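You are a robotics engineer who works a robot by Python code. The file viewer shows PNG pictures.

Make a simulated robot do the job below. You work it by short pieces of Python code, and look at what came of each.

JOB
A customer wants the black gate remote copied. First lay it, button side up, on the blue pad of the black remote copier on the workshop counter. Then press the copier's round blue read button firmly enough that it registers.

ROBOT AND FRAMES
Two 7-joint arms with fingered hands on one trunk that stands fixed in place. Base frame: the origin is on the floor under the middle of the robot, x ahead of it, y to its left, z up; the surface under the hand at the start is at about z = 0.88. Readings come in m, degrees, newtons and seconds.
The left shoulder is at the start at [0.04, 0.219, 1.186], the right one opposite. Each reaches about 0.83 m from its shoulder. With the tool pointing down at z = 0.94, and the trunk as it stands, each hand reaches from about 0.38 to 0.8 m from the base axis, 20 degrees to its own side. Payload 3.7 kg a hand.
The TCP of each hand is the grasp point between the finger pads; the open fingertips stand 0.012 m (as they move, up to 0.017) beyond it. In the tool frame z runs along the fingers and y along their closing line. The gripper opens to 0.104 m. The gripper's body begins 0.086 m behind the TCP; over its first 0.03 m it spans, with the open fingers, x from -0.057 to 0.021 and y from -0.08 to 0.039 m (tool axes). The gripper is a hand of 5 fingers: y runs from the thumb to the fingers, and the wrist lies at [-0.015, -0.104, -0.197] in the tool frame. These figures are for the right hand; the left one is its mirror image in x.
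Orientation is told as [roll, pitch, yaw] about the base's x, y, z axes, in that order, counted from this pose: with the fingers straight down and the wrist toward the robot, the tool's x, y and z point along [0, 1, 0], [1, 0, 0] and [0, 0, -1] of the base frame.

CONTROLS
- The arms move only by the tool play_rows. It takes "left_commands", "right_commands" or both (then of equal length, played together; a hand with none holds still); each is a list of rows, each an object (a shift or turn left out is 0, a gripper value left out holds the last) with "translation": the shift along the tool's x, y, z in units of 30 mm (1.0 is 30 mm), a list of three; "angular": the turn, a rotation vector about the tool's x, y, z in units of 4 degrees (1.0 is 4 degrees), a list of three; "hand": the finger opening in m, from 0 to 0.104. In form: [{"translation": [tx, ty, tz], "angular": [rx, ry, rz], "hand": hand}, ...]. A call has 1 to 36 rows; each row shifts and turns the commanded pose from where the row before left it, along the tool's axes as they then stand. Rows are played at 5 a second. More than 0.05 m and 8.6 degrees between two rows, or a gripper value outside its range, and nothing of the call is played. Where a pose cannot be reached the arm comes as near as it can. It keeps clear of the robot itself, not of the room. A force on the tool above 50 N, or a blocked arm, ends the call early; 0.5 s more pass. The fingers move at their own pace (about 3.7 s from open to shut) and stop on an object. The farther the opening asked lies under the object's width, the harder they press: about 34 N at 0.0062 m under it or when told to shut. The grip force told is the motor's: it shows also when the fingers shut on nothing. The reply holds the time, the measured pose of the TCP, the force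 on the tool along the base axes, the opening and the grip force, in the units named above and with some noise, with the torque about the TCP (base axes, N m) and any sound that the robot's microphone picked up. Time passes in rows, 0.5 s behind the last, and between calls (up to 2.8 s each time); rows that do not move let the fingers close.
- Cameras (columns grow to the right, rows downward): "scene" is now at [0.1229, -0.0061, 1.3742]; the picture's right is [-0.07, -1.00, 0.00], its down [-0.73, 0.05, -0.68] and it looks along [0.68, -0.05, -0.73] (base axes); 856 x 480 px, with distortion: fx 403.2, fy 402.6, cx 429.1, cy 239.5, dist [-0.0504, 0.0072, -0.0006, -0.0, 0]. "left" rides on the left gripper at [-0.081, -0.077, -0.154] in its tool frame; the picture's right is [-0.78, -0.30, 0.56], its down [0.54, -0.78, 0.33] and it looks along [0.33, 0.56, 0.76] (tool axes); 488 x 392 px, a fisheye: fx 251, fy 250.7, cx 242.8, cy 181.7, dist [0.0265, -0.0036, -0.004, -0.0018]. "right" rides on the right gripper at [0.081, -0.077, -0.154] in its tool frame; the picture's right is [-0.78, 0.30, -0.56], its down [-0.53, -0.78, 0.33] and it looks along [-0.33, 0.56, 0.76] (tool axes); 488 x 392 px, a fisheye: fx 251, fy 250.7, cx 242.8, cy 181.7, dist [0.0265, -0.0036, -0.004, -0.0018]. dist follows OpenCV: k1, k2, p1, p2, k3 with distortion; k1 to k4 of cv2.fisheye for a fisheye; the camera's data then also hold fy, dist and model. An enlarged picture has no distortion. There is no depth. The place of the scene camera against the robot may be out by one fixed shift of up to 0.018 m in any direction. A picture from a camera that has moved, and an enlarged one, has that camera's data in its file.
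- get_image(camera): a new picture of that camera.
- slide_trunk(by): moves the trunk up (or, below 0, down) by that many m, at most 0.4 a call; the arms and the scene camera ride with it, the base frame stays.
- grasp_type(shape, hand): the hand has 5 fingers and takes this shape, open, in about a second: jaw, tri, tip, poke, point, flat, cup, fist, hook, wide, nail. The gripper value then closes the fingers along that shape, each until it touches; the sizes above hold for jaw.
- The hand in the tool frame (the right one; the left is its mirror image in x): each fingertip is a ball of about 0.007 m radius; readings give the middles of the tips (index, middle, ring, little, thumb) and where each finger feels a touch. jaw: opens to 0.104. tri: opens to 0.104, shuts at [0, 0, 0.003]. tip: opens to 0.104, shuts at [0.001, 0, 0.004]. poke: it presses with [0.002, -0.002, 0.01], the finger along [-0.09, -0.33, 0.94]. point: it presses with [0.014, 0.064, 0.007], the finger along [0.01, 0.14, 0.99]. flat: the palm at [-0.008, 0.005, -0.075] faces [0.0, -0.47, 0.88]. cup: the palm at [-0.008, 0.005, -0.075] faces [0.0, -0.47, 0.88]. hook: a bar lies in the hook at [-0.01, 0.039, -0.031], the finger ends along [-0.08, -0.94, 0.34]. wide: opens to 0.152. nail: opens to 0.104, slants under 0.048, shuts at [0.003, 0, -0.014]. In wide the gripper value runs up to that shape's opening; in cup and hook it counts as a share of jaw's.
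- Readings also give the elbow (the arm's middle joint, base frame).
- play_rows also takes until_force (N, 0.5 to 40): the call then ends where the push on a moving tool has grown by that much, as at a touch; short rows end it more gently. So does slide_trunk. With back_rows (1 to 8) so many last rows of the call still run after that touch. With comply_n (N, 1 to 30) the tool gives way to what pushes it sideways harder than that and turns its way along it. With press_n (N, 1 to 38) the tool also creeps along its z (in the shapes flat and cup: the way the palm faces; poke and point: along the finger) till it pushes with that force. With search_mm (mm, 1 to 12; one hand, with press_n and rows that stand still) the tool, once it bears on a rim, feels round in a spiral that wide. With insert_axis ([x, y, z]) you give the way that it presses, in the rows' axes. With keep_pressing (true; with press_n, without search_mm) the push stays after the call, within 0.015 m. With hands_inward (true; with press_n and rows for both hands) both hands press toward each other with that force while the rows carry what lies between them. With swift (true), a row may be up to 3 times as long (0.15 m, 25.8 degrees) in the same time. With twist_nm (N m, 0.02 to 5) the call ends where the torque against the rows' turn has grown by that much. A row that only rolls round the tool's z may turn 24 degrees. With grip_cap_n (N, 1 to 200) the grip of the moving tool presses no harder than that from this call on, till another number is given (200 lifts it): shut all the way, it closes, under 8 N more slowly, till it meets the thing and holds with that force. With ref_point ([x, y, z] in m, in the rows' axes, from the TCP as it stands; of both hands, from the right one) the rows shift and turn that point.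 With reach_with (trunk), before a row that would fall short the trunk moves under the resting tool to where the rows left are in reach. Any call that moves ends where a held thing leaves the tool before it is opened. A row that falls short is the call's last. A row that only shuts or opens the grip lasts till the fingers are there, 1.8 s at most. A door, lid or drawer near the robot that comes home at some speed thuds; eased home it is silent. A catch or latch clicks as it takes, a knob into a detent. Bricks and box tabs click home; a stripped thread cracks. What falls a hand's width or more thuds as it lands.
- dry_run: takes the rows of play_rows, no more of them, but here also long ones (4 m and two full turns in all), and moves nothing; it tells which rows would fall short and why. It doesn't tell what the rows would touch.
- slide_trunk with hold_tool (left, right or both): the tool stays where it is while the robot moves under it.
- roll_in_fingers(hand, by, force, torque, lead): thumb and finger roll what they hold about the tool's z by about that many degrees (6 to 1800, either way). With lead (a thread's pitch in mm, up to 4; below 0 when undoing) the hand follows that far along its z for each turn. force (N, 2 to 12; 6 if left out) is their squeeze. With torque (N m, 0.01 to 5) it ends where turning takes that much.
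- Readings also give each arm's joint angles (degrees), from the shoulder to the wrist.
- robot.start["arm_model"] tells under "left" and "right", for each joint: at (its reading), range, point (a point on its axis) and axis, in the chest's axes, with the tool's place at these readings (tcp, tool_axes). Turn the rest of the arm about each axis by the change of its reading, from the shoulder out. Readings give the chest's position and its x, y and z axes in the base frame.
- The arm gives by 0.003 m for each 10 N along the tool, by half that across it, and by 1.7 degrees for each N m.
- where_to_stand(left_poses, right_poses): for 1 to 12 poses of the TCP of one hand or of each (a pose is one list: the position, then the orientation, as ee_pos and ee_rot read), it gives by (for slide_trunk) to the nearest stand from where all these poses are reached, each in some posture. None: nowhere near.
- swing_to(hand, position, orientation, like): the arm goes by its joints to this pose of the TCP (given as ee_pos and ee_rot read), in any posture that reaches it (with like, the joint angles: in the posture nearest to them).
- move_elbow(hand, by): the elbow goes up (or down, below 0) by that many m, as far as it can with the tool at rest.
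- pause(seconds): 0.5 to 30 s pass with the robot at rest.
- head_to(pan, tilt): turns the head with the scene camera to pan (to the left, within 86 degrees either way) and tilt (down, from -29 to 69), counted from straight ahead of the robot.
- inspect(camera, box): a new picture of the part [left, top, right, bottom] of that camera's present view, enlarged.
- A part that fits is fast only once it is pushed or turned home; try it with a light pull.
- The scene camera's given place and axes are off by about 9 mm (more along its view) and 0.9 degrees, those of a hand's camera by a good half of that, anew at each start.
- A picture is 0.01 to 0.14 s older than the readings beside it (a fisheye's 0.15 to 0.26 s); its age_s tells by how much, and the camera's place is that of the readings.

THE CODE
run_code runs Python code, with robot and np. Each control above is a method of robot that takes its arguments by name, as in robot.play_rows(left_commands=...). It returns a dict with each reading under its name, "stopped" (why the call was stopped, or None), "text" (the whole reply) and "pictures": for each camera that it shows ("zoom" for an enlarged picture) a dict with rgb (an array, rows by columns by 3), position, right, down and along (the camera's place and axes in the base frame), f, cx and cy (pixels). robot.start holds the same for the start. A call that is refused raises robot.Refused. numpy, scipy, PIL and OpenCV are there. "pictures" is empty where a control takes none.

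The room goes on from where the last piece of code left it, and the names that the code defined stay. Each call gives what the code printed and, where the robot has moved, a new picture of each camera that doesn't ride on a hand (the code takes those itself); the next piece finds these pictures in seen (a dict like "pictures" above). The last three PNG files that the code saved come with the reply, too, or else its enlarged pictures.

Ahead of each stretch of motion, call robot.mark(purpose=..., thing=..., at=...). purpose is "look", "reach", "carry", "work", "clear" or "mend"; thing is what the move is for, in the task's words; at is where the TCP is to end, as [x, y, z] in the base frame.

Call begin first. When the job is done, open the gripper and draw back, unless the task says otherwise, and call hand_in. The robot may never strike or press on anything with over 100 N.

Request:
begin()

```text
The code runs in /workdir/runs/start0.
t: 0.0
left_ee_pos: [0.3864, 0.2891, 1.2326]
left_ee_rot: [-0.1, 0.0, 0.0]
left_wrist_force: [-0.1, 0.4, 0.2]
left_torque: [-0.04, -0.02, 0.01]
left_opening: 0.1038
left_grasp_force: 0.1
left_shape: jaw
left_fingertips: [[-0.0068, 0.0581, 0.0032], [0.0107, 0.0589, 0.0038], [0.0283, 0.0601, -0.0003], [0.043, 0.0573, -0.019], [-0.0002, -0.0592, 0.0027]]
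left_joint angles: [0.5, 122.6, 33.4, 116.9, 110.2, -72.1, 42.8]
left_elbow: [0.0538, 0.4795, 1.3649]
right_ee_pos: [0.5752, -0.1324, 1.2203]
right_ee_rot: [0.0, 0.1, -0.1]
right_wrist_force: [-0.8, -1.1, -0.5]
right_torque: [0.04, 0.0, 0.0]
right_opening: 0.1037
right_grasp_force: 0.2
right_shape: jaw
right_fingertips: [[0.0061, 0.0591, 0.0032], [-0.0105, 0.0589, 0.0047], [-0.0286, 0.0587, -0.0003], [-0.0423, 0.057, -0.0189], [0.0005, -0.0594, 0.0022]]
right_joint angles: [128.4, 28.7, -105.7, 80.0, -86.1, 75.4, -129.4]
right_elbow: [0.2673, -0.355, 1.3603]
trunk travel left (down, up): [-0.423, 0.049]
chest position: [0.0021, 0.0017, 1.1848]
chest axes: [[1.0, 0.0, -0.0017], [0.0, 1.0, -0.0008], [0.0017, 0.0008, 1.0]]
head pan, tilt: [-4.1, 46.8]
at 0 s; pictures: scene
```

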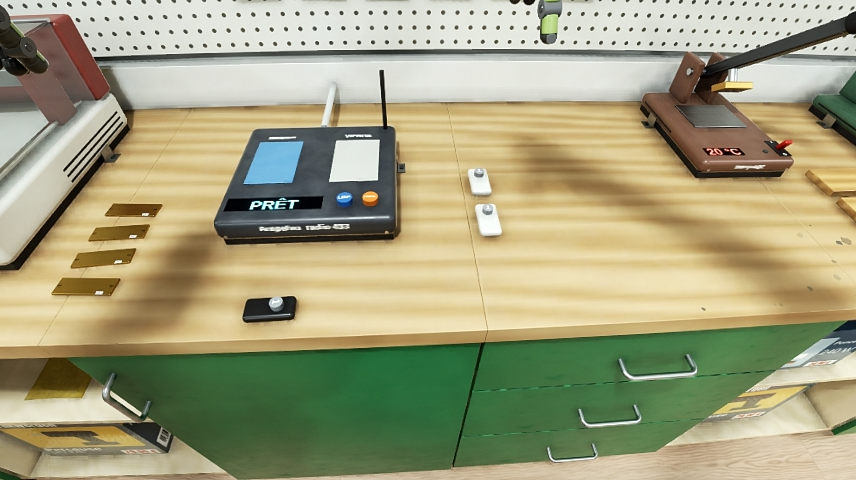

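```python
from PIL import Image
print(robot.start.keys())
p=robot.start['pictures']['scene']
print({k:v for k,v in p.items() if k!='rgb'})
a=robot.inspect(camera='scene',box=[225,280,315,335])
Z1=a['pictures']['zoom']
print({k:v for k,v in Z1.items() if k!='rgb'}, Z1['rgb'].shape)
b=robot.inspect(camera='scene',box=[200,110,420,255])
Z2=b['pictures']['zoom']
print({k:v for k,v in Z2.items() if k!='rgb'}, Z2['rgb'].shape)
print(robot.start['arm_model'])
```

```text
dict_keys(['stopped', 'text', 't', 'left_ee_pos', 'left_ee_rot', 'left_wrist_force', 'left_torque', 'left_opening', 'left_grasp_force', 'left_shape', 'left_fingertips', 'left_joint angles', 'left_elbow', 'right_ee_pos', 'right_ee_rot', 'right_wrist_force', 'right_torque', 'right_opening', 'right_grasp_force', 'right_shape', 'right_fingertips', 'right_joint angles', 'right_elbow', 'trunk travel left (down, up)', 'chest position', 'chest axes', 'head pan, tilt', 'pictures', 'arm_model'])
{'position': array([ 0.1229, -0.0061,  1.3742]), 'right': array([-7.130e-02, -9.975e-01,  9.000e-04]), 'down': array([-0.7282,  0.0514, -0.6834]), 'along': array([ 0.6816, -0.0494, -0.73  ]), 'f': 403.2, 'cx': 429.1, 'cy': 239.5, 'fy': 402.6, 'dist': array([-0.0504,  0.0072, -0.0006, -0.    ,  0.    ]), 'model': 'radial', 'age_s': 0.019}
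{'position': array([ 0.1229, -0.0061,  1.3742]), 'right': array([-7.130e-02, -9.975e-01,  9.000e-04]), 'down': array([-0.7282,  0.0514, -0.6834]), 'along': array([ 0.6816, -0.0494, -0.73  ]), 'f': 3421.4, 'cx': 1794.3, 'cy': -346.2, 'age_s': 0.019} (479, 856, 3)
{'position': array([ 0.1229, -0.0061,  1.3742]), 'right': array([-7.130e-02, -9.975e-01,  9.000e-04]), 'down': array([-0.7282,  0.0514, -0.6834]), 'along': array([ 0.6816, -0.0494, -0.73  ]), 'f': 1303.8, 'cx': 820.8, 'cy': 427.7, 'age_s': 0.019} (479, 856, 3)
{'left': {'at': [0.49, 122.6, 33.37, 116.92, 110.21, -72.1, 42.8], 'range': [[-66.0, 170.0], [-23.0, 147.0], [-147.0, 147.0], [2.0, 144.0], [-164.0, 164.0], [-115.0, 115.0], [-172.0, 172.0]], 'point': [[0.038, 0.1497, 0.0008], [0.038, 0.2182, 0.0008], [0.0375, 0.2983, 0.0522], [0.0529, 0.4793, 0.1814], [0.1299, 0.4311, 0.2118], [0.2778, 0.3026, 0.2469], [0.311, 0.3026, 0.2031]], 'axis': [[0.0, -1.0, -0.0008], [0.9999, 0.0, 0.0103], [0.0055, -0.842, -0.5395], [0.5573, 0.4505, -0.6975], [-0.7429, 0.6458, -0.1764], [-0.5407, -0.7341, -0.4108], [-0.604, -0.0011, 0.797]], 'slides': [False, False, False, False, False, False, False], 'tcp': [0.3828, 0.2878, 0.05], 'tool_axes': [[-0.0011, 1.0, 0.0005], [1.0, 0.0011, 0.0028], [0.0028, 0.0005, -1.0]]}, 'right': {'at': [128.37, 28.74, -105.73, 80.0, -86.13, 75.35, -129.37], 'range': [[-66.0, 170.0], [-23.0, 147.0], [-147.0, 147.0], [2.0, 144.0], [-164.0, 164.0], [-115.0, 115.0], [-172.0, 172.0]], 'point': [[0.038, -0.1516, 0.0005], [0.038, -0.2201, 0.0005], [0.1033, -0.2659, 0.0523], [0.2664, -0.3559, 0.1749], [0.3383, -0.2982, 0.2013], [0.4661, -0.1494, 0.235], [0.4993, -0.1493, 0.1912]], 'axis': [[0.0, -1.0, -0.0008], [0.6221, 0.0006, -0.783], [0.6865, -0.4812, 0.5451], [-0.4967, 0.2371, 0.8349], [0.6421, 0.7476, 0.1697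], [-0.6161, 0.635, -0.4661], [0.6037, 0.0006, -0.7972]], 'slides': [False, False, False, False, False, False, False], 'tcp': [0.571, -0.1342, 0.0381], 'tool_axes': [[0.0003, 1.0, 0.001], [1.0, -0.0003, 0.0024], [0.0024, 0.001, -1.0]]}}
at 0 s; pictures: 002_zoom.png, 003_zoom.png
```

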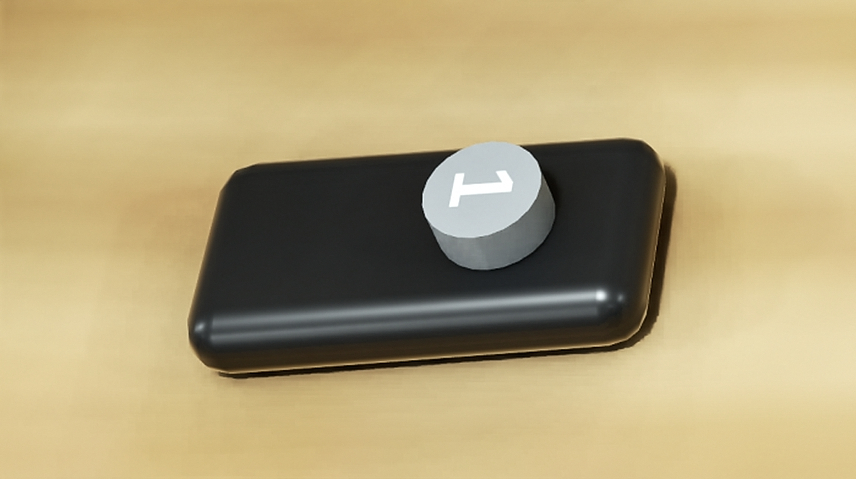

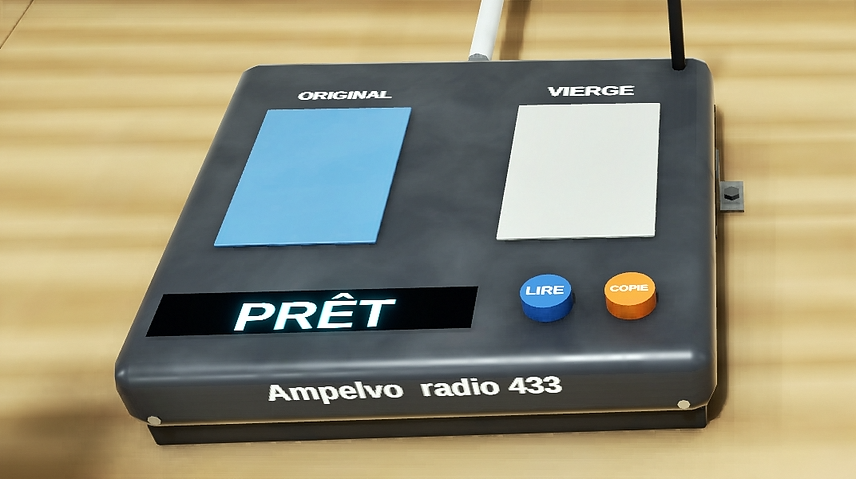

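```python
import cv2
def ray(p,u,v):
    if 'dist' in p and p.get('model') is not None:
        K=np.array([[p['f'],0,p['cx']],[0,p.get('fy',p['f']),p['cy']],[0,0,1.]])
        pt=np.array([[[u,v]]],float)
        if 'fish' in p['model']:
            x,y=cv2.fisheye.undistortPoints(pt,K,np.array(p['dist'],float))[0,0]
        else:
            x,y=cv2.undistortPoints(pt,K,np.array(p['dist'],float))[0,0]
    else:
        x=(u-p['cx'])/p['f']; y=(v-p['cy'])/p['f']
    d=x*np.array(p['right'])+y*np.array(p['down'])+np.array(p['along'])
    return np.array(p['position']),d/np.linalg.norm(d)
def onz(p,u,v,z):
    o,d=ray(p,u,v); return o+d*(z-o[2])/d[2]
def tri(*rays):
    A=np.zeros((3,3));b=np.zeros(3)
    for o,d in rays:
        M=np.eye(3)-np.outer(d,d);A+=M;b+=M@o
    x=np.linalg.solve(A,b)
    return x,[float(np.linalg.norm(np.cross(x-o,d))) for o,d in rays]
def proj(p,X):
    d=np.array(X)-p['position']
    c=np.array([d@p['right'],d@p['down'],d@p['along']])
    if 'dist' in p and p.get('model') is not None:
        K=np.array([[p['f'],0,p['cx']],[0,p.get('fy',p['f']),p['cy']],[0,0,1.]])
        if 'fish' in p['model']:
            return cv2.fisheye.projectPoints(c.reshape(1,1,3),np.zeros(3),np.zeros(3),K,np.array(p['dist'],float))[0].ravel()
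        return cv2.projectPoints(c.reshape(1,1,3),np.zeros(3),np.zeros(3),K,np.array(p['dist'],float))[0].ravel()
    return np.array([p['cx']+p['f']*c[0]/c[2],p['cy']+p['f']*c[1]/c[2]])
np.set_printoptions(precision=4,suppress=True)
L0=robot.get_image(camera='left')['pictures']['left']
R0=robot.get_image(camera='right')['pictures']['right']
for n,q in (('L0',L0),('R0',R0)):
    print({k:v for k,v in q.items() if k!='rgb'})
    Image.fromarray(q['rgb']).resize((976,784),Image.LANCZOS).save(n+'.png')
for uv in [(230,168),(655,140),(640,320),(192,345),(482,190)]:
    print(onz(Z1,*uv,0.89))
for uv in [(268,110),(411,107),(376,242),(215,246),(545,290),(630,288)]:
    print(onz(Z2,*uv,0.93))
```

```text
{'position': array([0.3106, 0.2086, 1.3873]), 'right': array([-0.2956, -0.7766, -0.5563]), 'down': array([-0.7775,  0.5339, -0.3323]), 'along': array([ 0.555 ,  0.3343, -0.7617]), 'f': 251.0, 'cx': 242.8, 'cy': 181.7, 'fy': 250.7, 'dist': array([ 0.0265, -0.0036, -0.004 , -0.0018]), 'model': 'fisheye', 'age_s': 0.238}
{'position': array([ 0.4986, -0.0496,  1.3764]), 'right': array([ 0.2976, -0.7759,  0.5562]), 'down': array([-0.777 , -0.5354, -0.3312]), 'along': array([ 0.5547, -0.3335, -0.7622]), 'f': 251.0, 'cx': 242.8, 'cy': 181.7, 'fy': 250.7, 'dist': array([ 0.0265, -0.0036, -0.004 , -0.0018]), 'model': 'fisheye', 'age_s': 0.228}
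[0.4744 0.2347 0.89  ]
[0.4751 0.1636 0.89  ]
[0.4391 0.1605 0.89  ]
[0.4395 0.2326 0.89  ]
[0.4668 0.1912 0.89  ]
[0.8235 0.2783 0.93  ]
[0.8207 0.1926 0.93  ]
[0.6911 0.1929 0.93  ]
[0.6937 0.2785 0.93  ]
[0.6451 0.0993 0.93  ]
[0.6436 0.0555 0.93  ]
at 0 s; pictures: L0.png, R0.png
```

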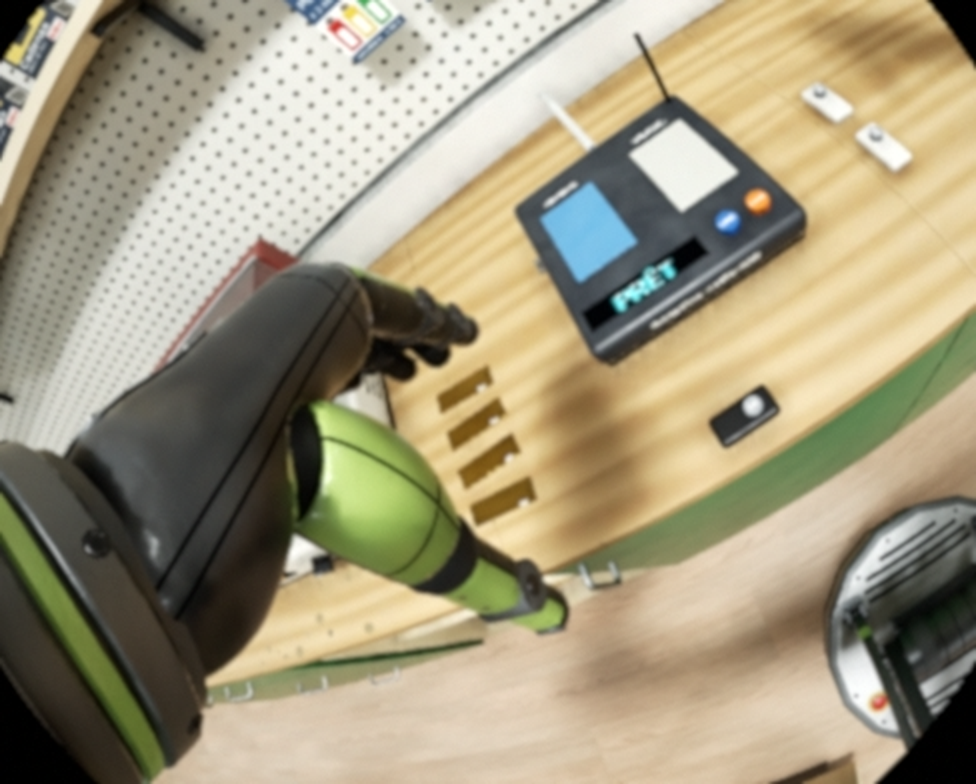

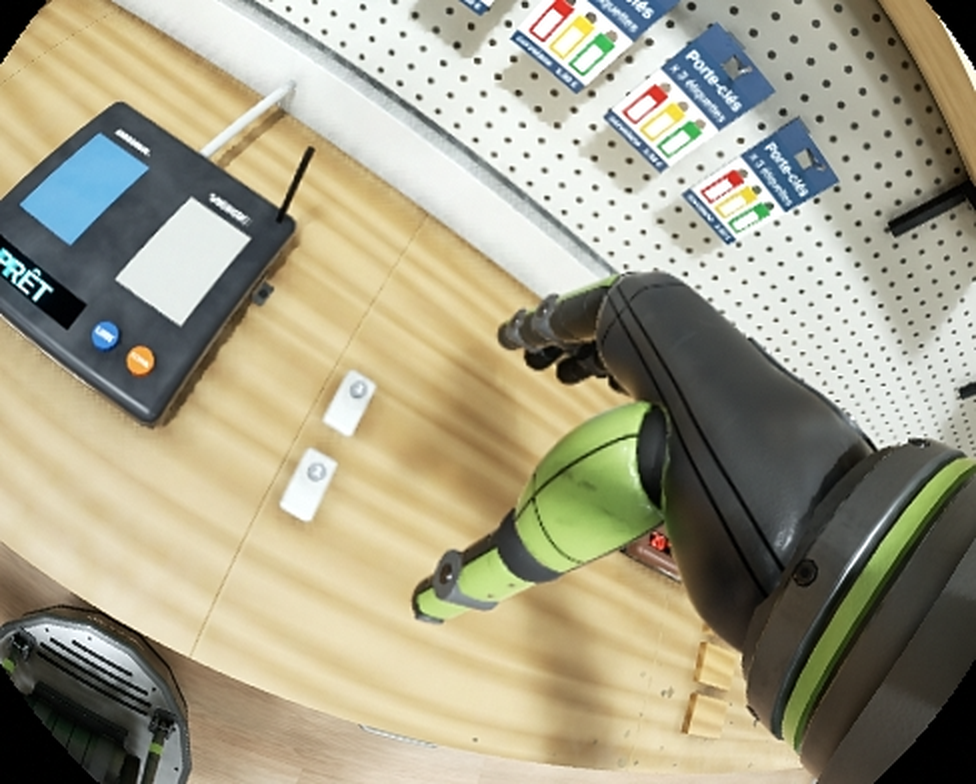

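```python
def h(u,v): return ((u+0.5)/2-0.5,(v+0.5)/2-0.5)
F={'padBL':((268,110),(541,218),(104,133)),
'padBR':((411,107),(591,181),(149,169)),
'padFR':((376,242),(637,241),(71,244)),
'padFL':((215,246),(580,282),(20,203)),
'wBL':((519,105),(629,155),(192,197)),
'wBR':((660,102),(679,118),(251,239)),
'wFR':((655,236),(738,172),(181,325)),
'wFL':((497,239),(683,210),(116,279)),
'lire':((545,290),(727,221),(103,335)),
'copie':((630,288),(758,201),(139,361)),
}
for k,(s,l,r) in F.items():
    rs=ray(Z2,*s);rl=ray(L0,*h(*l));rr=ray(R0,*h(*r))
    print(k,tri(rs,rl,rr),'\n   SL',tri(rs,rl)[0],'SR',tri(rs,rr)[0],'LR',tri(rl,rr))
print(tri(ray(Z1,482,190),ray(L0,*h(752,404))))
ZL1=robot.inspect(camera='left',box=[340,180,405,232])['pictures']['zoom']
ZL2=robot.inspect(camera='left',box=[250,40,410,190])['pictures']['zoom']
ZR2=robot.inspect(camera='right',box=[0,45,160,220])['pictures']['zoom']
```

```text
padBL (array([0.7768, 0.2587, 0.9493]), [0.009014897600165904, 0.007449998555459906, 0.005897251206433928]) 
   SL [0.7541 0.2553 0.9684] SR [0.7728 0.2529 0.9582] LR (array([0.7865, 0.2635, 0.9314]), [0.0008394777554415776, 0.0008394777554415994])
padBR (array([0.7698, 0.1799, 0.9545]), [0.006693321929421741, 0.006253349426333273, 0.0033825096941521725]) 
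   SL [0.7625 0.1805 0.9612] SR [0.7627 0.1736 0.9653] LR (array([0.7767, 0.1831, 0.9411]), [0.00023156315124425812, 0.00023156315124440226])
padFR (array([0.658 , 0.1822, 0.9495]), [0.005049765153806999, 0.005927265785853433, 0.0023333644946990813]) 
   SL [0.6479 0.1816 0.9592] SR [0.6577 0.1795 0.9549] LR (array([0.6614, 0.1843, 0.9388]), [0.0020577349010245617, 0.002057734901024747])
padFL (array([0.6576, 0.2603, 0.95  ]), [0.006710219683125923, 0.007125899626224997, 0.003955752069834484]) 
   SL [0.6397 0.2561 0.9676] SR [0.6588 0.258  0.9546] LR (array([0.6622, 0.264 , 0.9363]), [0.0025864585204781565, 0.0025864585204781578])
wBL (array([0.7727, 0.1219, 0.9516]), [0.006833083963023184, 0.007008337299739749, 0.0014999040157901151]) 
   SL [0.769  0.1225 0.9548] SR [0.7647 0.1164 0.9638] LR (array([0.7792, 0.1246, 0.9387]), [0.0012533714030881992, 0.0012533714030883716])
wBR (array([0.7707, 0.0432, 0.9537]), [0.005843646073273034, 0.00497552594655049, 0.0009679871082044402]) 
   SL [0.7758 0.0423 0.9501] SR [0.7623 0.0398 0.9647] LR (array([0.7742, 0.045 , 0.946 ]), [0.00044674481839439853, 0.0004467448183944694])
wFR (array([0.6573, 0.0439, 0.9482]), [0.004485441276233964, 0.005055064125186091, 0.0021750024052786883]) 
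   SL [0.6553 0.0433 0.9491] SR [0.6564 0.0425 0.9538] LR (array([0.6588, 0.0454, 0.9421]), [0.002660726423997752, 0.002660726423997784])
wFL (array([0.6562, 0.1214, 0.9504]), [0.004233862001385643, 0.005674868777490727, 0.0018613846668120286]) 
   SL [0.648  0.1216 0.9578] SR [0.6564 0.1196 0.9552] LR (array([0.659 , 0.1225, 0.9413]), [0.0025416003528507987, 0.002541600352850762])
lire (array([0.6072, 0.0942, 0.9571]), [0.004422961955873935, 0.005362072168257777, 0.0011889538352583319]) 
   SL [0.6035 0.0943 0.9604] SR [0.6069 0.092  0.9628] LR (array([0.6087, 0.0958, 0.9492]), [0.0021240020810934196, 0.0021240020810933805])
copie (array([0.607 , 0.0542, 0.9561]), [0.00475613706011531, 0.0056806706014352094, 0.0018008364398394057]) 
   SL [0.6037 0.054  0.9586] SR [0.6068 0.0524 0.9619] LR (array([0.6083, 0.0555, 0.9484]), [0.0026214133289612727, 0.0026214133289610793])
(array([0.4426, 0.1784, 0.9228]), [0.0010627256145943264, 0.001062725614594145])
at 0 s; pictures: 006_zoom.png, 007_zoom.png, 008_zoom.png
```

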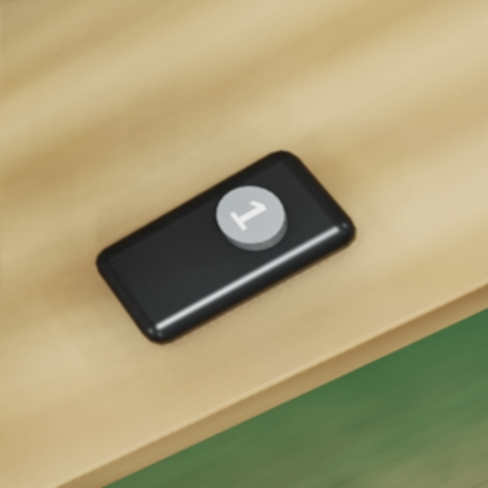

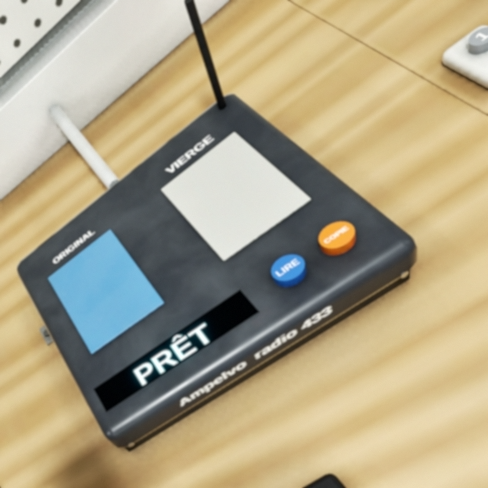

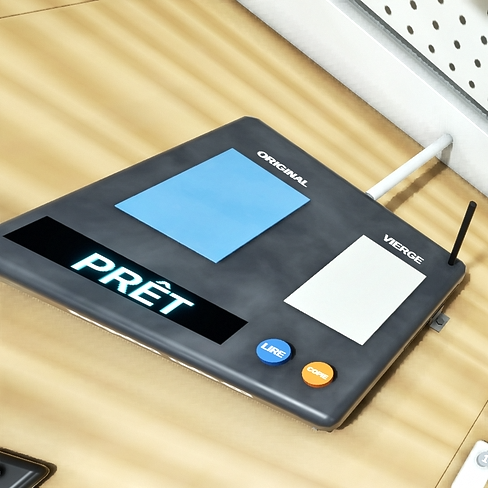

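```python
for q in (ZL1,ZL2,ZR2): print({k:v for k,v in q.items() if k!='rgb'})
def quad_refine(p,c0,w=4):
    im=cv2.GaussianBlur(p['rgb'].astype(np.float32),(0,0),0.8)
    from scipy.ndimage import map_coordinates
    c=np.array(c0,float)
    for it in range(2):
        lines=[]
        for i in range(4):
            a,b=c[i],c[(i+1)%4];t=(b-a)/np.linalg.norm(b-a);n=np.array([-t[1],t[0]])
            pts=[]
            for s in np.linspace(0.15,0.85,25):
                m=a+(b-a)*s;ks=np.arange(-w,w+0.01,0.25)
                P=m[None]+ks[:,None]*n
                v=np.stack([map_coordinates(im[...,ch],[P[:,1],P[:,0]],order=1) for ch in range(3)],1)
                g=np.linalg.norm(np.gradient(v,axis=0),axis=1); g=np.maximum(g-0.5*g.max(),0)
                pts.append(m+n*(g*ks).sum()/g.sum())
            pts=np.array(pts,np.float32);vx,vy,x0,y0=cv2.fitLine(pts,cv2.DIST_HUBER,0,0.01,0.01).ravel()
            lines.append(np.cross([x0,y0,1],[x0+vx*50,y0+vy*50,1]))
        c=np.array([(lambda x:x[:2]/x[2])(np.cross(lines[i-1],lines[i])) for i in range(4)])
    return c
OBS=[] # (cam, picture, name, uv, sigma px)
def addquad(cam,p,pre,c0):
    c=quad_refine(p,c0); print(pre,cam,c.round(1).tolist())
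    for n,uv in zip(('BL','BR','FR','FL'),c): OBS.append((cam,p,pre+n,tuple(uv),0.7))
addquad('S',Z2,'pad',[(268,110),(411,107),(376,242),(215,246)])
addquad('S',Z2,'w',[(519,105),(660,102),(655,236),(497,239)])
addquad('S',Z2,'d',[(163,294),(478,286),(472,328),(146,337)])
addquad('L',ZL2,'pad',[(48,277),(109,229),(164,302),(92,353)])
addquad('L',ZL2,'w',[(161,189),(234,132),(311,199),(225,260)])
addquad('L',ZL2,'d',[(94,389),(240,291),(258,312),(107,411)])
addquad('R',ZR2,'pad',[(232,148),(310,198),(216,263),(114,205)])
addquad('R',ZR2,'w',[(362,235),(426,276),(362,345),(283,301)])
addquad('R',ZR2,'d',[(46,216),(248,321),(220,345),(3,236)])
OBS+= [('S',Z2,'lire',(545,290),1.5),('L',ZL2,'lire',(288,267),1.5),('R',ZR2,'lire',(273,351),1.5),
('S',Z2,'copie',(630,287.5),1.5),('L',ZL2,'copie',(337,235),1.5),('R',ZR2,'copie',(317,373),1.5),
('S',Z1,'rb',(482,190),2),('L',ZL1,'rb',(251,215),1.5)]
ZR1=robot.inspect(camera='right',box=[0,150,70,230])['pictures']['zoom']
ZR3=robot.inspect(camera='right',box=[120,175,210,270])['pictures']['zoom']
ZL3=robot.inspect(camera='left',box=[390,30,465,95])['pictures']['zoom']
Z3=robot.inspect(camera='scene',box=[420,160,560,245])['pictures']['zoom']
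Image.fromarray(np.hstack([ZR1['rgb'],ZR3['rgb']])).save('a.png')
Image.fromarray(ZL3['rgb']).save('b.png')
Image.fromarray(Z3['rgb']).save('c.png')
```

```text
{'position': array([0.3106, 0.2086, 1.3873]), 'right': array([-0.2956, -0.7766, -0.5563]), 'down': array([-0.7775,  0.5339, -0.3323]), 'along': array([ 0.555 ,  0.3343, -0.7617]), 'f': 1395.3, 'cx': -566.6, 'cy': 85.7, 'age_s': 0.238}
{'position': array([0.3106, 0.2086, 1.3873]), 'right': array([-0.2956, -0.7766, -0.5563]), 'down': array([-0.7775,  0.5339, -0.3323]), 'along': array([ 0.555 ,  0.3343, -0.7617]), 'f': 569.2, 'cx': -16.5, 'cy': 446.8, 'age_s': 0.238}
{'position': array([ 0.4986, -0.0496,  1.3764]), 'right': array([ 0.2976, -0.7759,  0.5562]), 'down': array([-0.777 , -0.5354, -0.3312]), 'along': array([ 0.5547, -0.3335, -0.7622]), 'f': 364.8, 'cx': 613.2, 'cy': 375.8, 'age_s': 0.228}
pad S [[267.6, 109.3], [411.3, 106.8], [374.8, 241.9], [212.7, 245.3]]
w S [[518.6, 104.8], [659.7, 102.2], [654.2, 235.7], [495.6, 238.8]]
d S [[163.1, 293.7], [477.6, 285.8], [470.3, 326.6], [145.1, 336.2]]
pad L [[47.1, 277.5], [109.7, 228.4], [164.1, 302.5], [91.1, 353.9]]
w L [[159.8, 188.9], [233.9, 130.9], [311.4, 198.7], [223.3, 260.9]]
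d L [[93.7, 388.7], [242.0, 292.5], [258.2, 311.3], [105.0, 409.2]]
pad R [[232.0, 147.5], [310.2, 199.3], [215.5, 262.6], [113.3, 205.3]]
w R [[363.1, 234.3], [426.3, 276.0], [361.7, 344.9], [282.7, 300.4]]
d R [[46.5, 215.4], [247.9, 321.7], [221.9, 342.7], [1.2, 236.0]]
at 0 s; pictures: a.png, b.png, c.png
```

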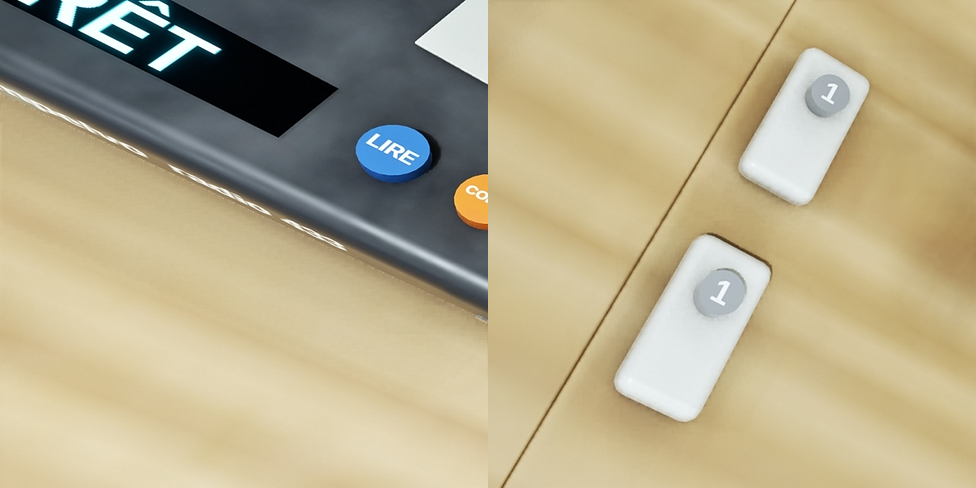

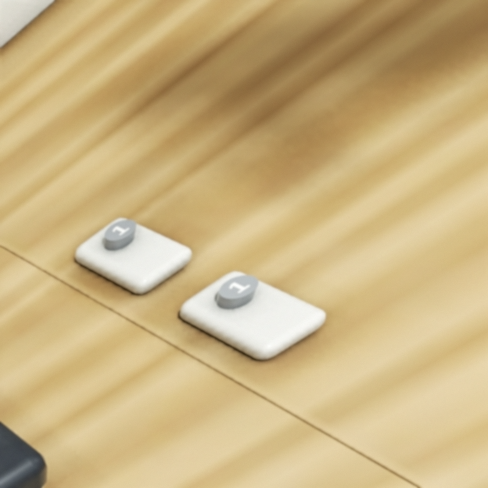

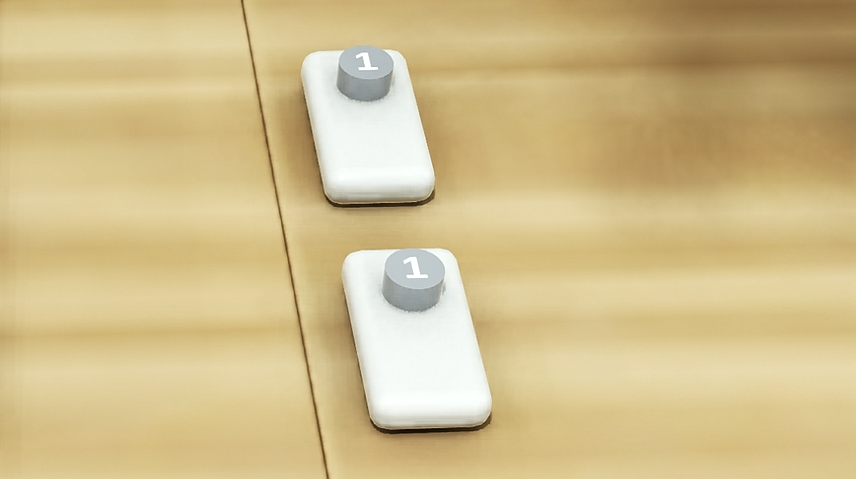

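```python
from scipy.optimize import least_squares
from scipy.spatial.transform import Rotation as Rot
OBS=[o for o in OBS if not (o[2] in('dFR','dFL'))]
OBS=[(o[:4]+(1.5,) if o[2][0]=='d' else o) for o in OBS]
OBS+=[('S',Z3,'w1',(366,62),2),('S',Z3,'w2',(415,268),2),('L',ZL3,'w1',(119,231.5),2),('L',ZL3,'w2',(237,288),2),
('R',ZR3,'w1',(829-488,93),2),('R',ZR3,'w2',(721-488,293),2),('R',ZR1,'lire',(392,150),2)]
def corr(p,c):
    A=np.array([p['right'],p['down'],p['along']]).T
    A2=A@Rot.from_rotvec(c[3:6]).as_matrix()
    q=dict(p);q['position']=p['position']+A@c[:3];q['right'],q['down'],q['along']=A2.T
    return q
KNOWN={}
def bundle(extra=None,verbose=True):
    names=sorted({o[2] for o in OBS if sum(1 for q in OBS if q[2]==o[2])>1 and o[2] not in KNOWN})
    X0=np.array([tri(*[ray(o[1],*o[3]) for o in OBS if o[2]==n])[0] for n in names])
    cams='SLR'
    def unpack(x):
        C={c:x[6*i:6*i+6] for i,c in enumerate(cams)}
        P=dict(zip(names,x[18:].reshape(-1,3)));P.update(KNOWN);return C,P
    def res(x):
        C,P=unpack(x);r=[];cache={}
        for cam,p,n,uv,s in OBS:
            if n in P:
                if id(p) not in cache: cache[id(p)]=corr(p,C[cam])
                r+=list((proj(cache[id(p)],P[n])-uv)/s)
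        r+=list(C['S'][:3]/[0.006,0.006,0.009])+list(C['S'][3:]/np.radians(0.55))
        for c in 'LR': r+=list(C[c][:3]/[0.0027,0.0027,0.004])+list(C[c][3:]/np.radians(0.32))
        zs=np.array([P[a+b][2] for a in('pad','w') for b in('BL','BR','FR','FL')])
        r+=list((zs-zs.mean())/0.0005)
        if extra: r+=extra(C,P)
        return np.array(r)
    s=least_squares(res,np.r_[np.zeros(18),X0.ravel()],x_scale=0.01)
    C,P=unpack(s.x);cov=np.linalg.inv(s.jac.T@s.jac);sd=np.sqrt(np.diag(cov))
    if verbose:
        print('cost',2*s.cost,'dof',len(s.fun)-len(s.x))
        for c in cams: print(c,C[c][:3],np.degrees(C[c][3:]))
        for i,n in enumerate(names): print(n,P[n],sd[18+3*i:21+3*i])
    return C,P
C,P=bundle()
```

```text
cost 24.23420669861925 dof 53
S [-0.0073  0.0059  0.0156] [-0.3135  0.2475 -1.1021]
L [-0.0013 -0.0008  0.0038] [-0.1915 -0.1709  0.1556]
R [ 0.0026  0.0024 -0.0043] [-0.0026 -0.0425 -0.0532]
copie [0.61   0.0569 0.9424] [0.0045 0.0025 0.0069]
dBL [0.6256 0.2833 0.9329] [0.005  0.004  0.0072]
dBR [0.6246 0.1326 0.9328] [0.0048 0.0026 0.0071]
lire [0.6099 0.0972 0.9425] [0.0044 0.0025 0.0068]
padBL [0.7817 0.2683 0.9336] [0.0068 0.0039 0.0071]
padBR [0.7815 0.1879 0.9336] [0.0067 0.0032 0.0071]
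padFL [0.661  0.2685 0.9335] [0.0052 0.0038 0.007 ]
padFR [0.6608 0.188  0.9335] [0.0051 0.003  0.007 ]
rb [0.4473 0.182  0.8997] [0.003  0.0027 0.0073]
w1 [ 0.7229 -0.136   0.8999] [0.0062 0.004  0.0078]
w2 [ 0.6223 -0.1363  0.9002] [0.0047 0.0038 0.0076]
wBL [0.7818 0.1276 0.9334] [0.0067 0.0028 0.0071]
wBR [0.7817 0.047  0.9336] [0.0067 0.0027 0.0071]
wFL [0.6608 0.1277 0.9334] [0.0051 0.0026 0.007 ]
wFR [0.6605 0.047  0.9335] [0.0051 0.0025 0.007 ]
at 0 s; pictures: none, as the robot has not moved
```

```python
def contour(p,thr=95,seed=None):
    g=p['rgb'][...,0]
    m=(g<thr).astype(np.uint8)
    cs,_=cv2.findContours(m,cv2.RETR_EXTERNAL,cv2.CHAIN_APPROX_NONE)
    c=max(cs,key=cv2.contourArea)[:,0].astype(float);return c
sph=np.array([[np.cos(a)*np.cos(b),np.sin(a)*np.cos(b),np.sin(b)] for a in np.linspace(0,2*np.pi,32,endpoint=False) for b in np.linspace(-np.pi/2,np.pi/2,17)])
def rbox(x,y,z0,yaw,Ln,W,H,r):
    cs=np.array([[sx*(W/2-r),sy*(Ln/2-r),H/2+sz*(H/2-r)] for sx in(-1,1) for sy in(-1,1) for sz in(-1,1)])
    pts=(cs[:,None]+r*sph[None]).reshape(-1,3)
    return Rot.from_euler('z',yaw,degrees=True).apply(pts)+[x,y,z0]
def projN(p,X):
    d=X-p['position'];z=d@p['along']
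    return np.stack([p['cx']+p['f']*(d@p['right'])/z,p['cy']+p['f']*(d@p['down'])/z],1)
dirs=np.array([[np.cos(a),np.sin(a)] for a in np.radians(np.arange(0,360,3))])
cL=contour(ZL1,115)
# scene outline by hand (its shadow is dark too)
cS=np.array([(188,325),(190,345),(198,362),(215,372),(230,373),(420,359),(610,346),(632,341),(645,325),(648,308),(664,180),(662,160),(650,144),(632,138),(612,139),(265,163),(240,168),(228,178),(219,196)],float)
qS=corr(Z1,C['S']);qL=corr(ZL1,C['L'])
def rr(v):
    X=rbox(*v);out=[]
    for q,c,s in((qS,cS,2.),(qL,cL,1.)):
        out+=list(((projN(q,X)@dirs.T).max(0)-(c@dirs.T).max(0))/s)
    return np.array(out)
s=least_squares(rr,[0.447,0.195,0.88,0,0.07,0.036,0.014,0.005],x_scale=[.001,.001,.001,1,.001,.001,.001,.001])
print(s.x,np.std(s.fun))
REM=s.x
ims=[]
for q in(qS,qL):
    im=q['rgb'].copy();hl=cv2.convexHull(projN(q,rbox(*s.x)).astype(np.float32)).round().astype(np.int32)
    cv2.polylines(im,[hl],True,(255,0,0),1);ims.append(im[:479])
Image.fromarray(np.hstack(ims)).save('a.png')
# table seam
for q,c,uv in((Z3,'S',[(243,0),(329,478)]),(ZL3,'L',[(0,245),(421,487)]),(ZR3,'R',[(796-488,0),(502-488,487)])):
    for z in (0.875,0.885):
        print(c,z,[onz(corr(q,C[c]),*u,z) for u in uv])
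```

```text
[ 0.4019  0.1885  0.9101 -7.9836  0.087   0.0344  0.0234  0.0117] 61.36147790331523
S 0.875 [array([ 0.7926, -0.1045,  0.875 ]), array([ 0.5615, -0.1045,  0.875 ])]
S 0.885 [array([ 0.7789, -0.1024,  0.885 ]), array([ 0.5526, -0.1024,  0.885 ])]
L 0.875 [array([ 0.8109, -0.1053,  0.875 ]), array([ 0.4587, -0.1062,  0.875 ])]
L 0.885 [array([ 0.8012, -0.0992,  0.885 ]), array([ 0.4559, -0.1   ,  0.885 ])]
R 0.875 [array([ 0.7677, -0.1047,  0.875 ]), array([ 0.5306, -0.1043,  0.875 ])]
R 0.885 [array([ 0.7623, -0.1037,  0.885 ]), array([ 0.5299, -0.1033,  0.885 ])]
at 0 s; pictures: a.png
```

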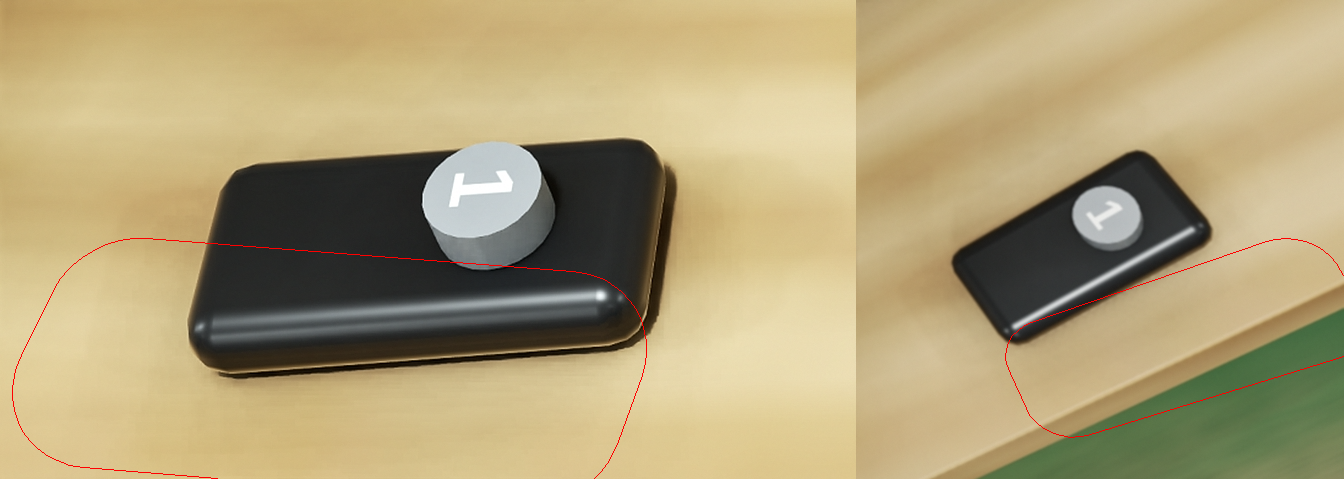

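```python
def contour(p,seed,thr=115):
    m=(p['rgb'][...,0]<thr).astype(np.uint8)
    cs,_=cv2.findContours(m,cv2.RETR_EXTERNAL,cv2.CHAIN_APPROX_NONE)
    c=[c for c in cs if cv2.pointPolygonTest(c,seed,False)>=0][0]
    return c[:,0].astype(float)
cL=contour(ZL1,(170,270))
s=least_squares(rr,[0.447,0.195,0.88,0,0.07,0.036,0.014,0.005],x_scale=[.001,.001,.001,1,.001,.001,.001,.001])
print(s.x,np.std(s.fun))
REM=s.x
ims=[]
for q in(qS,qL):
    im=q['rgb'].copy();hl=cv2.convexHull(projN(q,rbox(*s.x)).astype(np.float32)).round().astype(np.int32)
    cv2.polylines(im,[hl],True,(255,0,0),1);ims.append(im[:479])
Image.fromarray(np.hstack(ims)).save('a.png')
for poses in ([[0.447,0.195,0.893,0,0,0],[0.72,0.228,0.95,0,0,0],[0.72,0.228,1.0,0,0,0],[0.61,0.097,0.95,0,0,0]],
              [[0.447,0.195,0.893,0,0,-90],[0.72,0.228,0.95,0,0,0],[0.72,0.228,1.0,0,0,0]],
              [[0.72,0.228,0.95,0,0,-90]],[[0.71,0.228,0.95,0,0,-60]],[[0.72,0.228,0.95,0,0,90]]):
    print(robot.where_to_stand(left_poses=poses)['text'])
```

```text
[0.4473 0.1943 0.8748 2.2988 0.0696 0.0346 0.0148 0.0049] 0.641266652831325
by: 0.0
by: 0.0
by: None
by: None
by: None
at 0 s; pictures: scene, a.png
```

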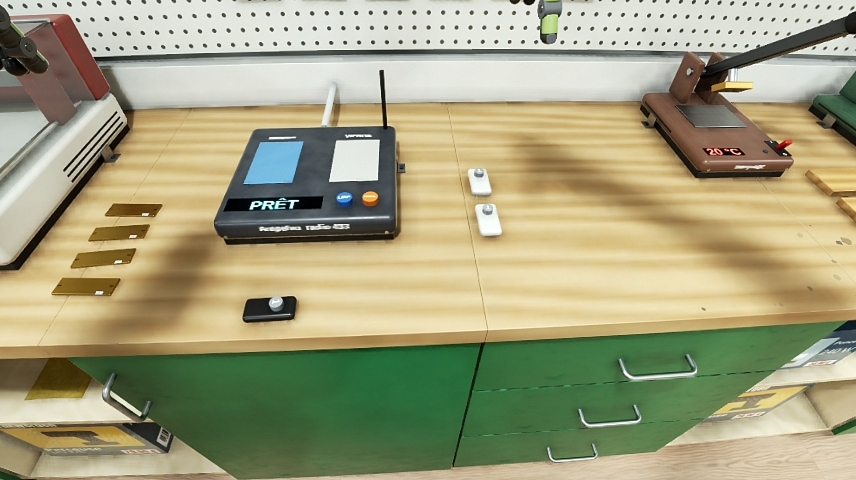

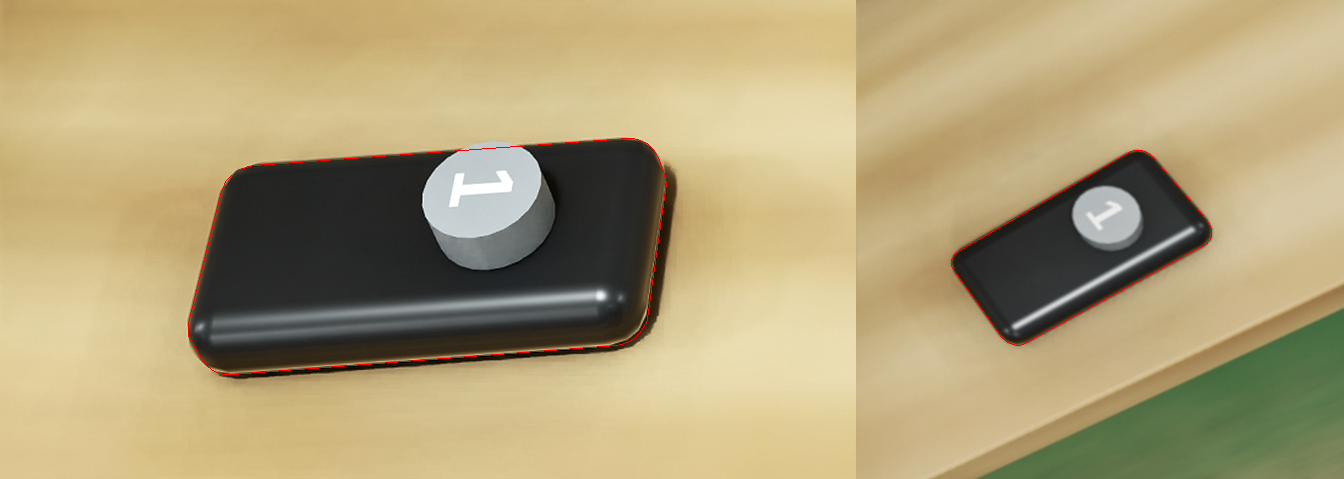

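```python
B0=np.array([[0,1,0],[1,0,0],[0,0,-1.]]).T
def Rm(rpy): return Rot.from_euler('xyz',rpy,degrees=True).as_matrix()@B0
ST=robot.start
def rows_from(poses,p0,R0_,hands=None):
    rows=[];p=np.array(p0,float);R=R0_
    for i,(pp,RR) in enumerate(poses):
        row={'translation':(R.T@(pp-p)/0.03).tolist(),'angular':(np.degrees(Rot.from_matrix(R.T@RR).as_rotvec())/4).tolist()}
        if hands is not None and hands[i] is not None: row['hand']=float(hands[i])
        rows.append(row);p=pp;R=RR
    return rows
def path(side,ctrl,rpy,n,hand=None,ease=True,st=None):
    st=st or ST
    p0=np.array(st[side+'_ee_pos'],float);R0_=Rm(st[side+'_ee_rot']);R1=Rm(rpy)
    cp=np.array([p0]+[np.array(c,float) for c in ctrl])
    ts=np.linspace(0,1,400);from math import comb
    k=len(cp)-1;cur=sum(comb(k,i)*((1-ts)**(k-i)*ts**i)[:,None]*cp[i] for i in range(k+1))
    L=np.r_[0,np.cumsum(np.linalg.norm(np.diff(cur,axis=0),axis=1))]
    rv=Rot.from_matrix(R0_.T@R1).as_rotvec();poses=[]
    for i in range(1,n+1):
        s=i/n
        if ease: s=0.5-0.5*np.cos(np.pi*s)
        poses.append((np.array([np.interp(s*L[-1],L,cur[:,j]) for j in range(3)]),R0_@Rot.from_rotvec(rv*s).as_matrix()))
    return rows_from(poses,p0,R0_,[hand]*n)
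def show(r,side='left'):
    print('\n'.join(l for l in r['text'].split('\n') if not l.startswith('right' if side=='left' else 'left')))
rows=path('left',[[0.447,0.193,1.06],[0.447,0.193,0.935]],[0,0,2.3],14,hand=0.06)
print(robot.dry_run(left_commands=rows)['text'])
wp=[([0.447,0.193,0.935],2.3),([0.447,0.193,0.893],2.3),([0.47,0.195,0.99],2.3),([0.72,0.228,1.0],0),([0.72,0.228,0.95],0),([0.70,0.228,1.02],0),([0.61,0.097,1.0],0),([0.61,0.097,0.95],0)]
print(robot.dry_run(left_commands=rows_from([(np.array(a),Rm([0,0,b])) for a,b in wp],ST['left_ee_pos'],Rm(ST['left_ee_rot'])))['text'])
```

```text
every row is in reach
left fingertips at the last pose, as now bent (base frame): [[0.505, 0.19, 0.934], [0.505, 0.207, 0.933], [0.505, 0.224, 0.937], [0.502, 0.238, 0.956], [0.387, 0.191, 0.935]]
left hand would fall short: row 4, 5, 6, 7, 8 (row 4: joint 1, 2 at its end (1 is at the shoulder); short by 0.083 m and 0.0 degrees; another posture of the arm reaches the last pose; with reach_with the robot looks for a place from which the rows are in reach)
left fingertips at the last pose, as now bent (base frame): [[0.668, 0.091, 0.948], [0.669, 0.108, 0.947], [0.67, 0.125, 0.951], [0.667, 0.14, 0.97], [0.551, 0.097, 0.949]]
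at 0 s; pictures: scene
```

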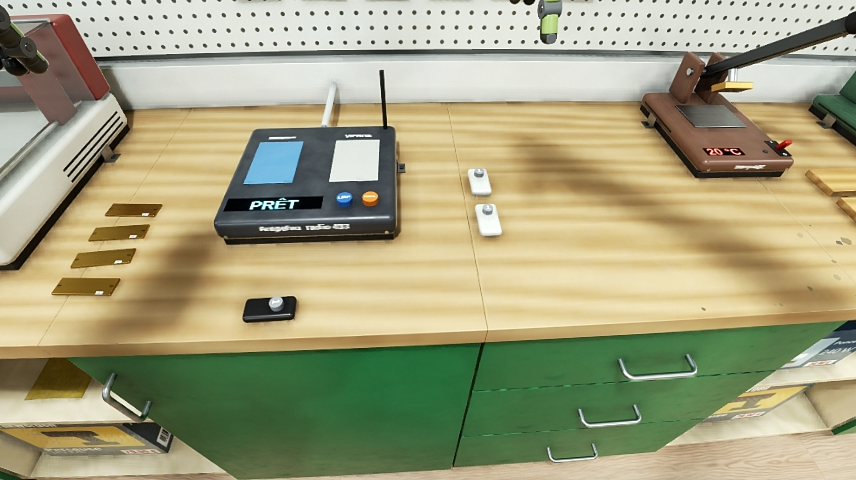

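```python
AM=robot.start['arm_model']
def fk(side,q,st=None,full=False):
    st=st or ST;m=AM[side];R=np.eye(3);t=np.zeros(3);pts=[]
    for i in range(7):
        a=np.array(m['axis'][i]);a=a/np.linalg.norm(a);p=np.array(m['point'][i])
        pts.append(R@p+t)
        Ri=Rot.from_rotvec(a*np.radians(q[i]-m['at'][i])).as_matrix()
        t=R@(p-Ri@p)+t;R=R@Ri
    A=np.array(st['chest axes']).T;c=np.array(st['chest position'])
    pos=A@(R@np.array(m['tcp'])+t)+c;RR=A@R@np.array(m['tool_axes']).T
    return (pos,RR,[A@x+c for x in pts]) if full else (pos,RR)
def ik(side,pos,rpy,q0,w=2e-5):
    rg=np.array(AM[side]['range']);R1=Rm(rpy);q0=np.clip(q0,rg[:,0]+1.1,rg[:,1]-1.1)
    def f(q):
        p,R=fk(side,q);return np.r_[p-pos,0.3*Rot.from_matrix(R.T@R1).as_rotvec(),w*(q-q0)]
    s=least_squares(f,q0,bounds=(rg[:,0]+1,rg[:,1]-1));return s.x,np.linalg.norm(s.fun[:6])
print(fk('left',ST['left_joint angles']))
rng=np.random.default_rng(0);rg=np.array(AM['left']['range'])
np.set_printoptions(precision=3,suppress=True,linewidth=160)
for nm,pos,rpy in(('hover',[0.447,0.193,0.96],[0,0,2.3]),('pad',[0.72,0.228,0.96],[0,0,0])):
    print(nm);sol=[]
    for i in range(45):
        q,e=ik('left',pos,rpy,rng.uniform(rg[:,0],rg[:,1]))
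        if e<1e-3: sol.append(q)
    for q in sorted(sol,key=lambda q:(q[5]>0,q[0])): print(q.round(0),fk('left',q,full=True)[2][3])
```

```text
(array([0.3851, 0.2895, 1.2342]), array([[-0.0011,  1.    ,  0.002 ],
       [ 1.    ,  0.0011, -0.0004],
       [-0.0004,  0.002 , -1.    ]]))
hover
[-65. 129.  54. 128.  53. -63.  91.] [0.237 0.456 1.265]
[-49. 141.  33. 128.  52. -49. 104.] [0.242 0.41  1.341]
[-45. 146.  28. 128.  51. -44. 109.] [0.243 0.39  1.362]
[  28.   18.  -14.  128.   14. -114.   25.] [0.198 0.311 0.925]
[  28.   18.  -14.  128.   14. -114.   25.] [0.198 0.311 0.925]
[  28.   18.  -14.  128.   14. -114.   25.] [0.198 0.311 0.925]
[  41.   42.  -37.  128.   35. -102.   53.] [0.212 0.422 1.011]
[ 51.  50. -51. 128.  41. -95.  62.] [0.218 0.451 1.06 ]
[ 62.  54. -63. 128.  44. -89.  68.] [0.222 0.465 1.098]
[ 62.  54. -64. 128.  44. -89.  68.] [0.223 0.466 1.1  ]
[ 81.  57. -86. 128.  48. -80.  76.] [0.228 0.474 1.157]
[ 90.  57. -97. 128.  50. -76.  80.] [0.231 0.474 1.184]
[ 121.   48. -133.  128.   53.  -59.   95.] [0.239 0.445 1.289]
[ 122.   47. -135.  128.   53.  -58.   96.] [0.24  0.442 1.295]
[ 131.   40. -146.  128.   53.  -50.  103.] [0.242 0.413 1.336]
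[ -61.  131.   50.  128. -127.   61.  -87.] [0.239 0.449 1.28 ]
[ 26. -22.  10. 128. 158. 111. 159.] [0.187 0.104 0.929]
[  36.   35.  -29.  128. -150.  106. -134.] [0.208 0.396 0.981]
[  61.   53.  -62.  128. -136.   90. -113.] [0.222 0.464 1.094]
[  68.   55.  -71.  128. -134.   86. -109.] [0.225 0.47  1.118]
[  87.   57.  -93.  128. -131.   78. -101.] [0.23  0.474 1.176]
[ 108.   53. -118.  128. -128.   67.  -92.] [0.236 0.464 1.24 ]
[ 111.   53. -120.  128. -128.   66.  -91.] [0.236 0.462 1.248]
[ 131.   40. -146.  128. -127.   50.  -77.] [0.242 0.413 1.336]
pad
[ 65.   2.  -0.  46.   2. -74.  -2.] [0.336 0.234 1.069]
[ 65.   5.  -7.  46.   8. -74.   1.] [0.335 0.247 1.071]
[ 65.   6.  -7.  46.   9. -74.   2.] [0.335 0.248 1.071]
[ 65.  -2.  11.  46.  -7. -74.  -7.] [0.337 0.212 1.071]
[ 66.   9. -17.  46.  17. -73.   6.] [0.335 0.265 1.075]
[ 66.  -5.  18.  46. -13. -74. -10.] [0.337 0.2   1.074]
[ 66.  -6.  20.  46. -15. -73. -11.] [0.338 0.196 1.076]
[ 67.  -6.  21.  46. -16. -73. -11.] [0.338 0.194 1.077]
[ 67.  11. -23.  46.  22. -72.   8.] [0.335 0.275 1.079]
[ 68.  14. -30.  46.  28. -71.  11.] [0.334 0.287 1.086]
[ 70.  17. -39.  46.  34. -69.  14.] [0.334 0.299 1.095]
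[ 91.  24. -99.  46.  80. -50.  29.] [0.337 0.332 1.186]
[ 98. -17. 120.  46. -94. -44. -35.] [0.347 0.143 1.218]
[  98.   22. -120.   46.   97.  -42.   29.] [0.339 0.322 1.218]
[ 101.   20. -128.   46.  104.  -39.   28.] [0.34  0.315 1.229]
[ 67.  -6.  22.  46. 163.  73. 168.] [0.338 0.192 1.078]
[  67.   12.  -24.   46. -157.   72. -171.] [0.335 0.278 1.081]
[ 73. -15.  49.  46. 142.  68. 158.] [0.341 0.154 1.106]
[ 78. -18.  65.  46. 129.  63. 153.] [0.342 0.139 1.129]
[ 88. -20.  92.  46. 109.  54. 147.] [0.345 0.131 1.173]
[ 93. -19. 105.  46.  99.  50. 145.] [0.346 0.134 1.195]
[ 93. -19. 106.  46.  98.  49. 145.] [0.346 0.134 1.196]
[  95.   23. -110.   46.  -92.   46. -151.] [0.338 0.328 1.202]
[ 100.   20. -127.   46.  -76.   40. -152.] [0.34  0.316 1.228]
[ 101.   20. -131.   46.  -72.   38. -153.] [0.341 0.312 1.233]
[ 105.   16. -143.   46.  -58.   34. -156.] [0.342 0.297 1.248]
[ 105.   15. -146.   46.  -54.   33. -157.] [0.342 0.293 1.252]
[ 105.   15. -146.   46.  -54.   33. -157.] [0.342 0.293 1.252]
[105. -10. 146.  46.  57.  33. 150.] [0.347 0.173 1.253]
[ 105.   15. -146.   46.  -54.   33. -157.] [0.342 0.293 1.252]
at 0 s; pictures: none, as the robot has not moved
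```

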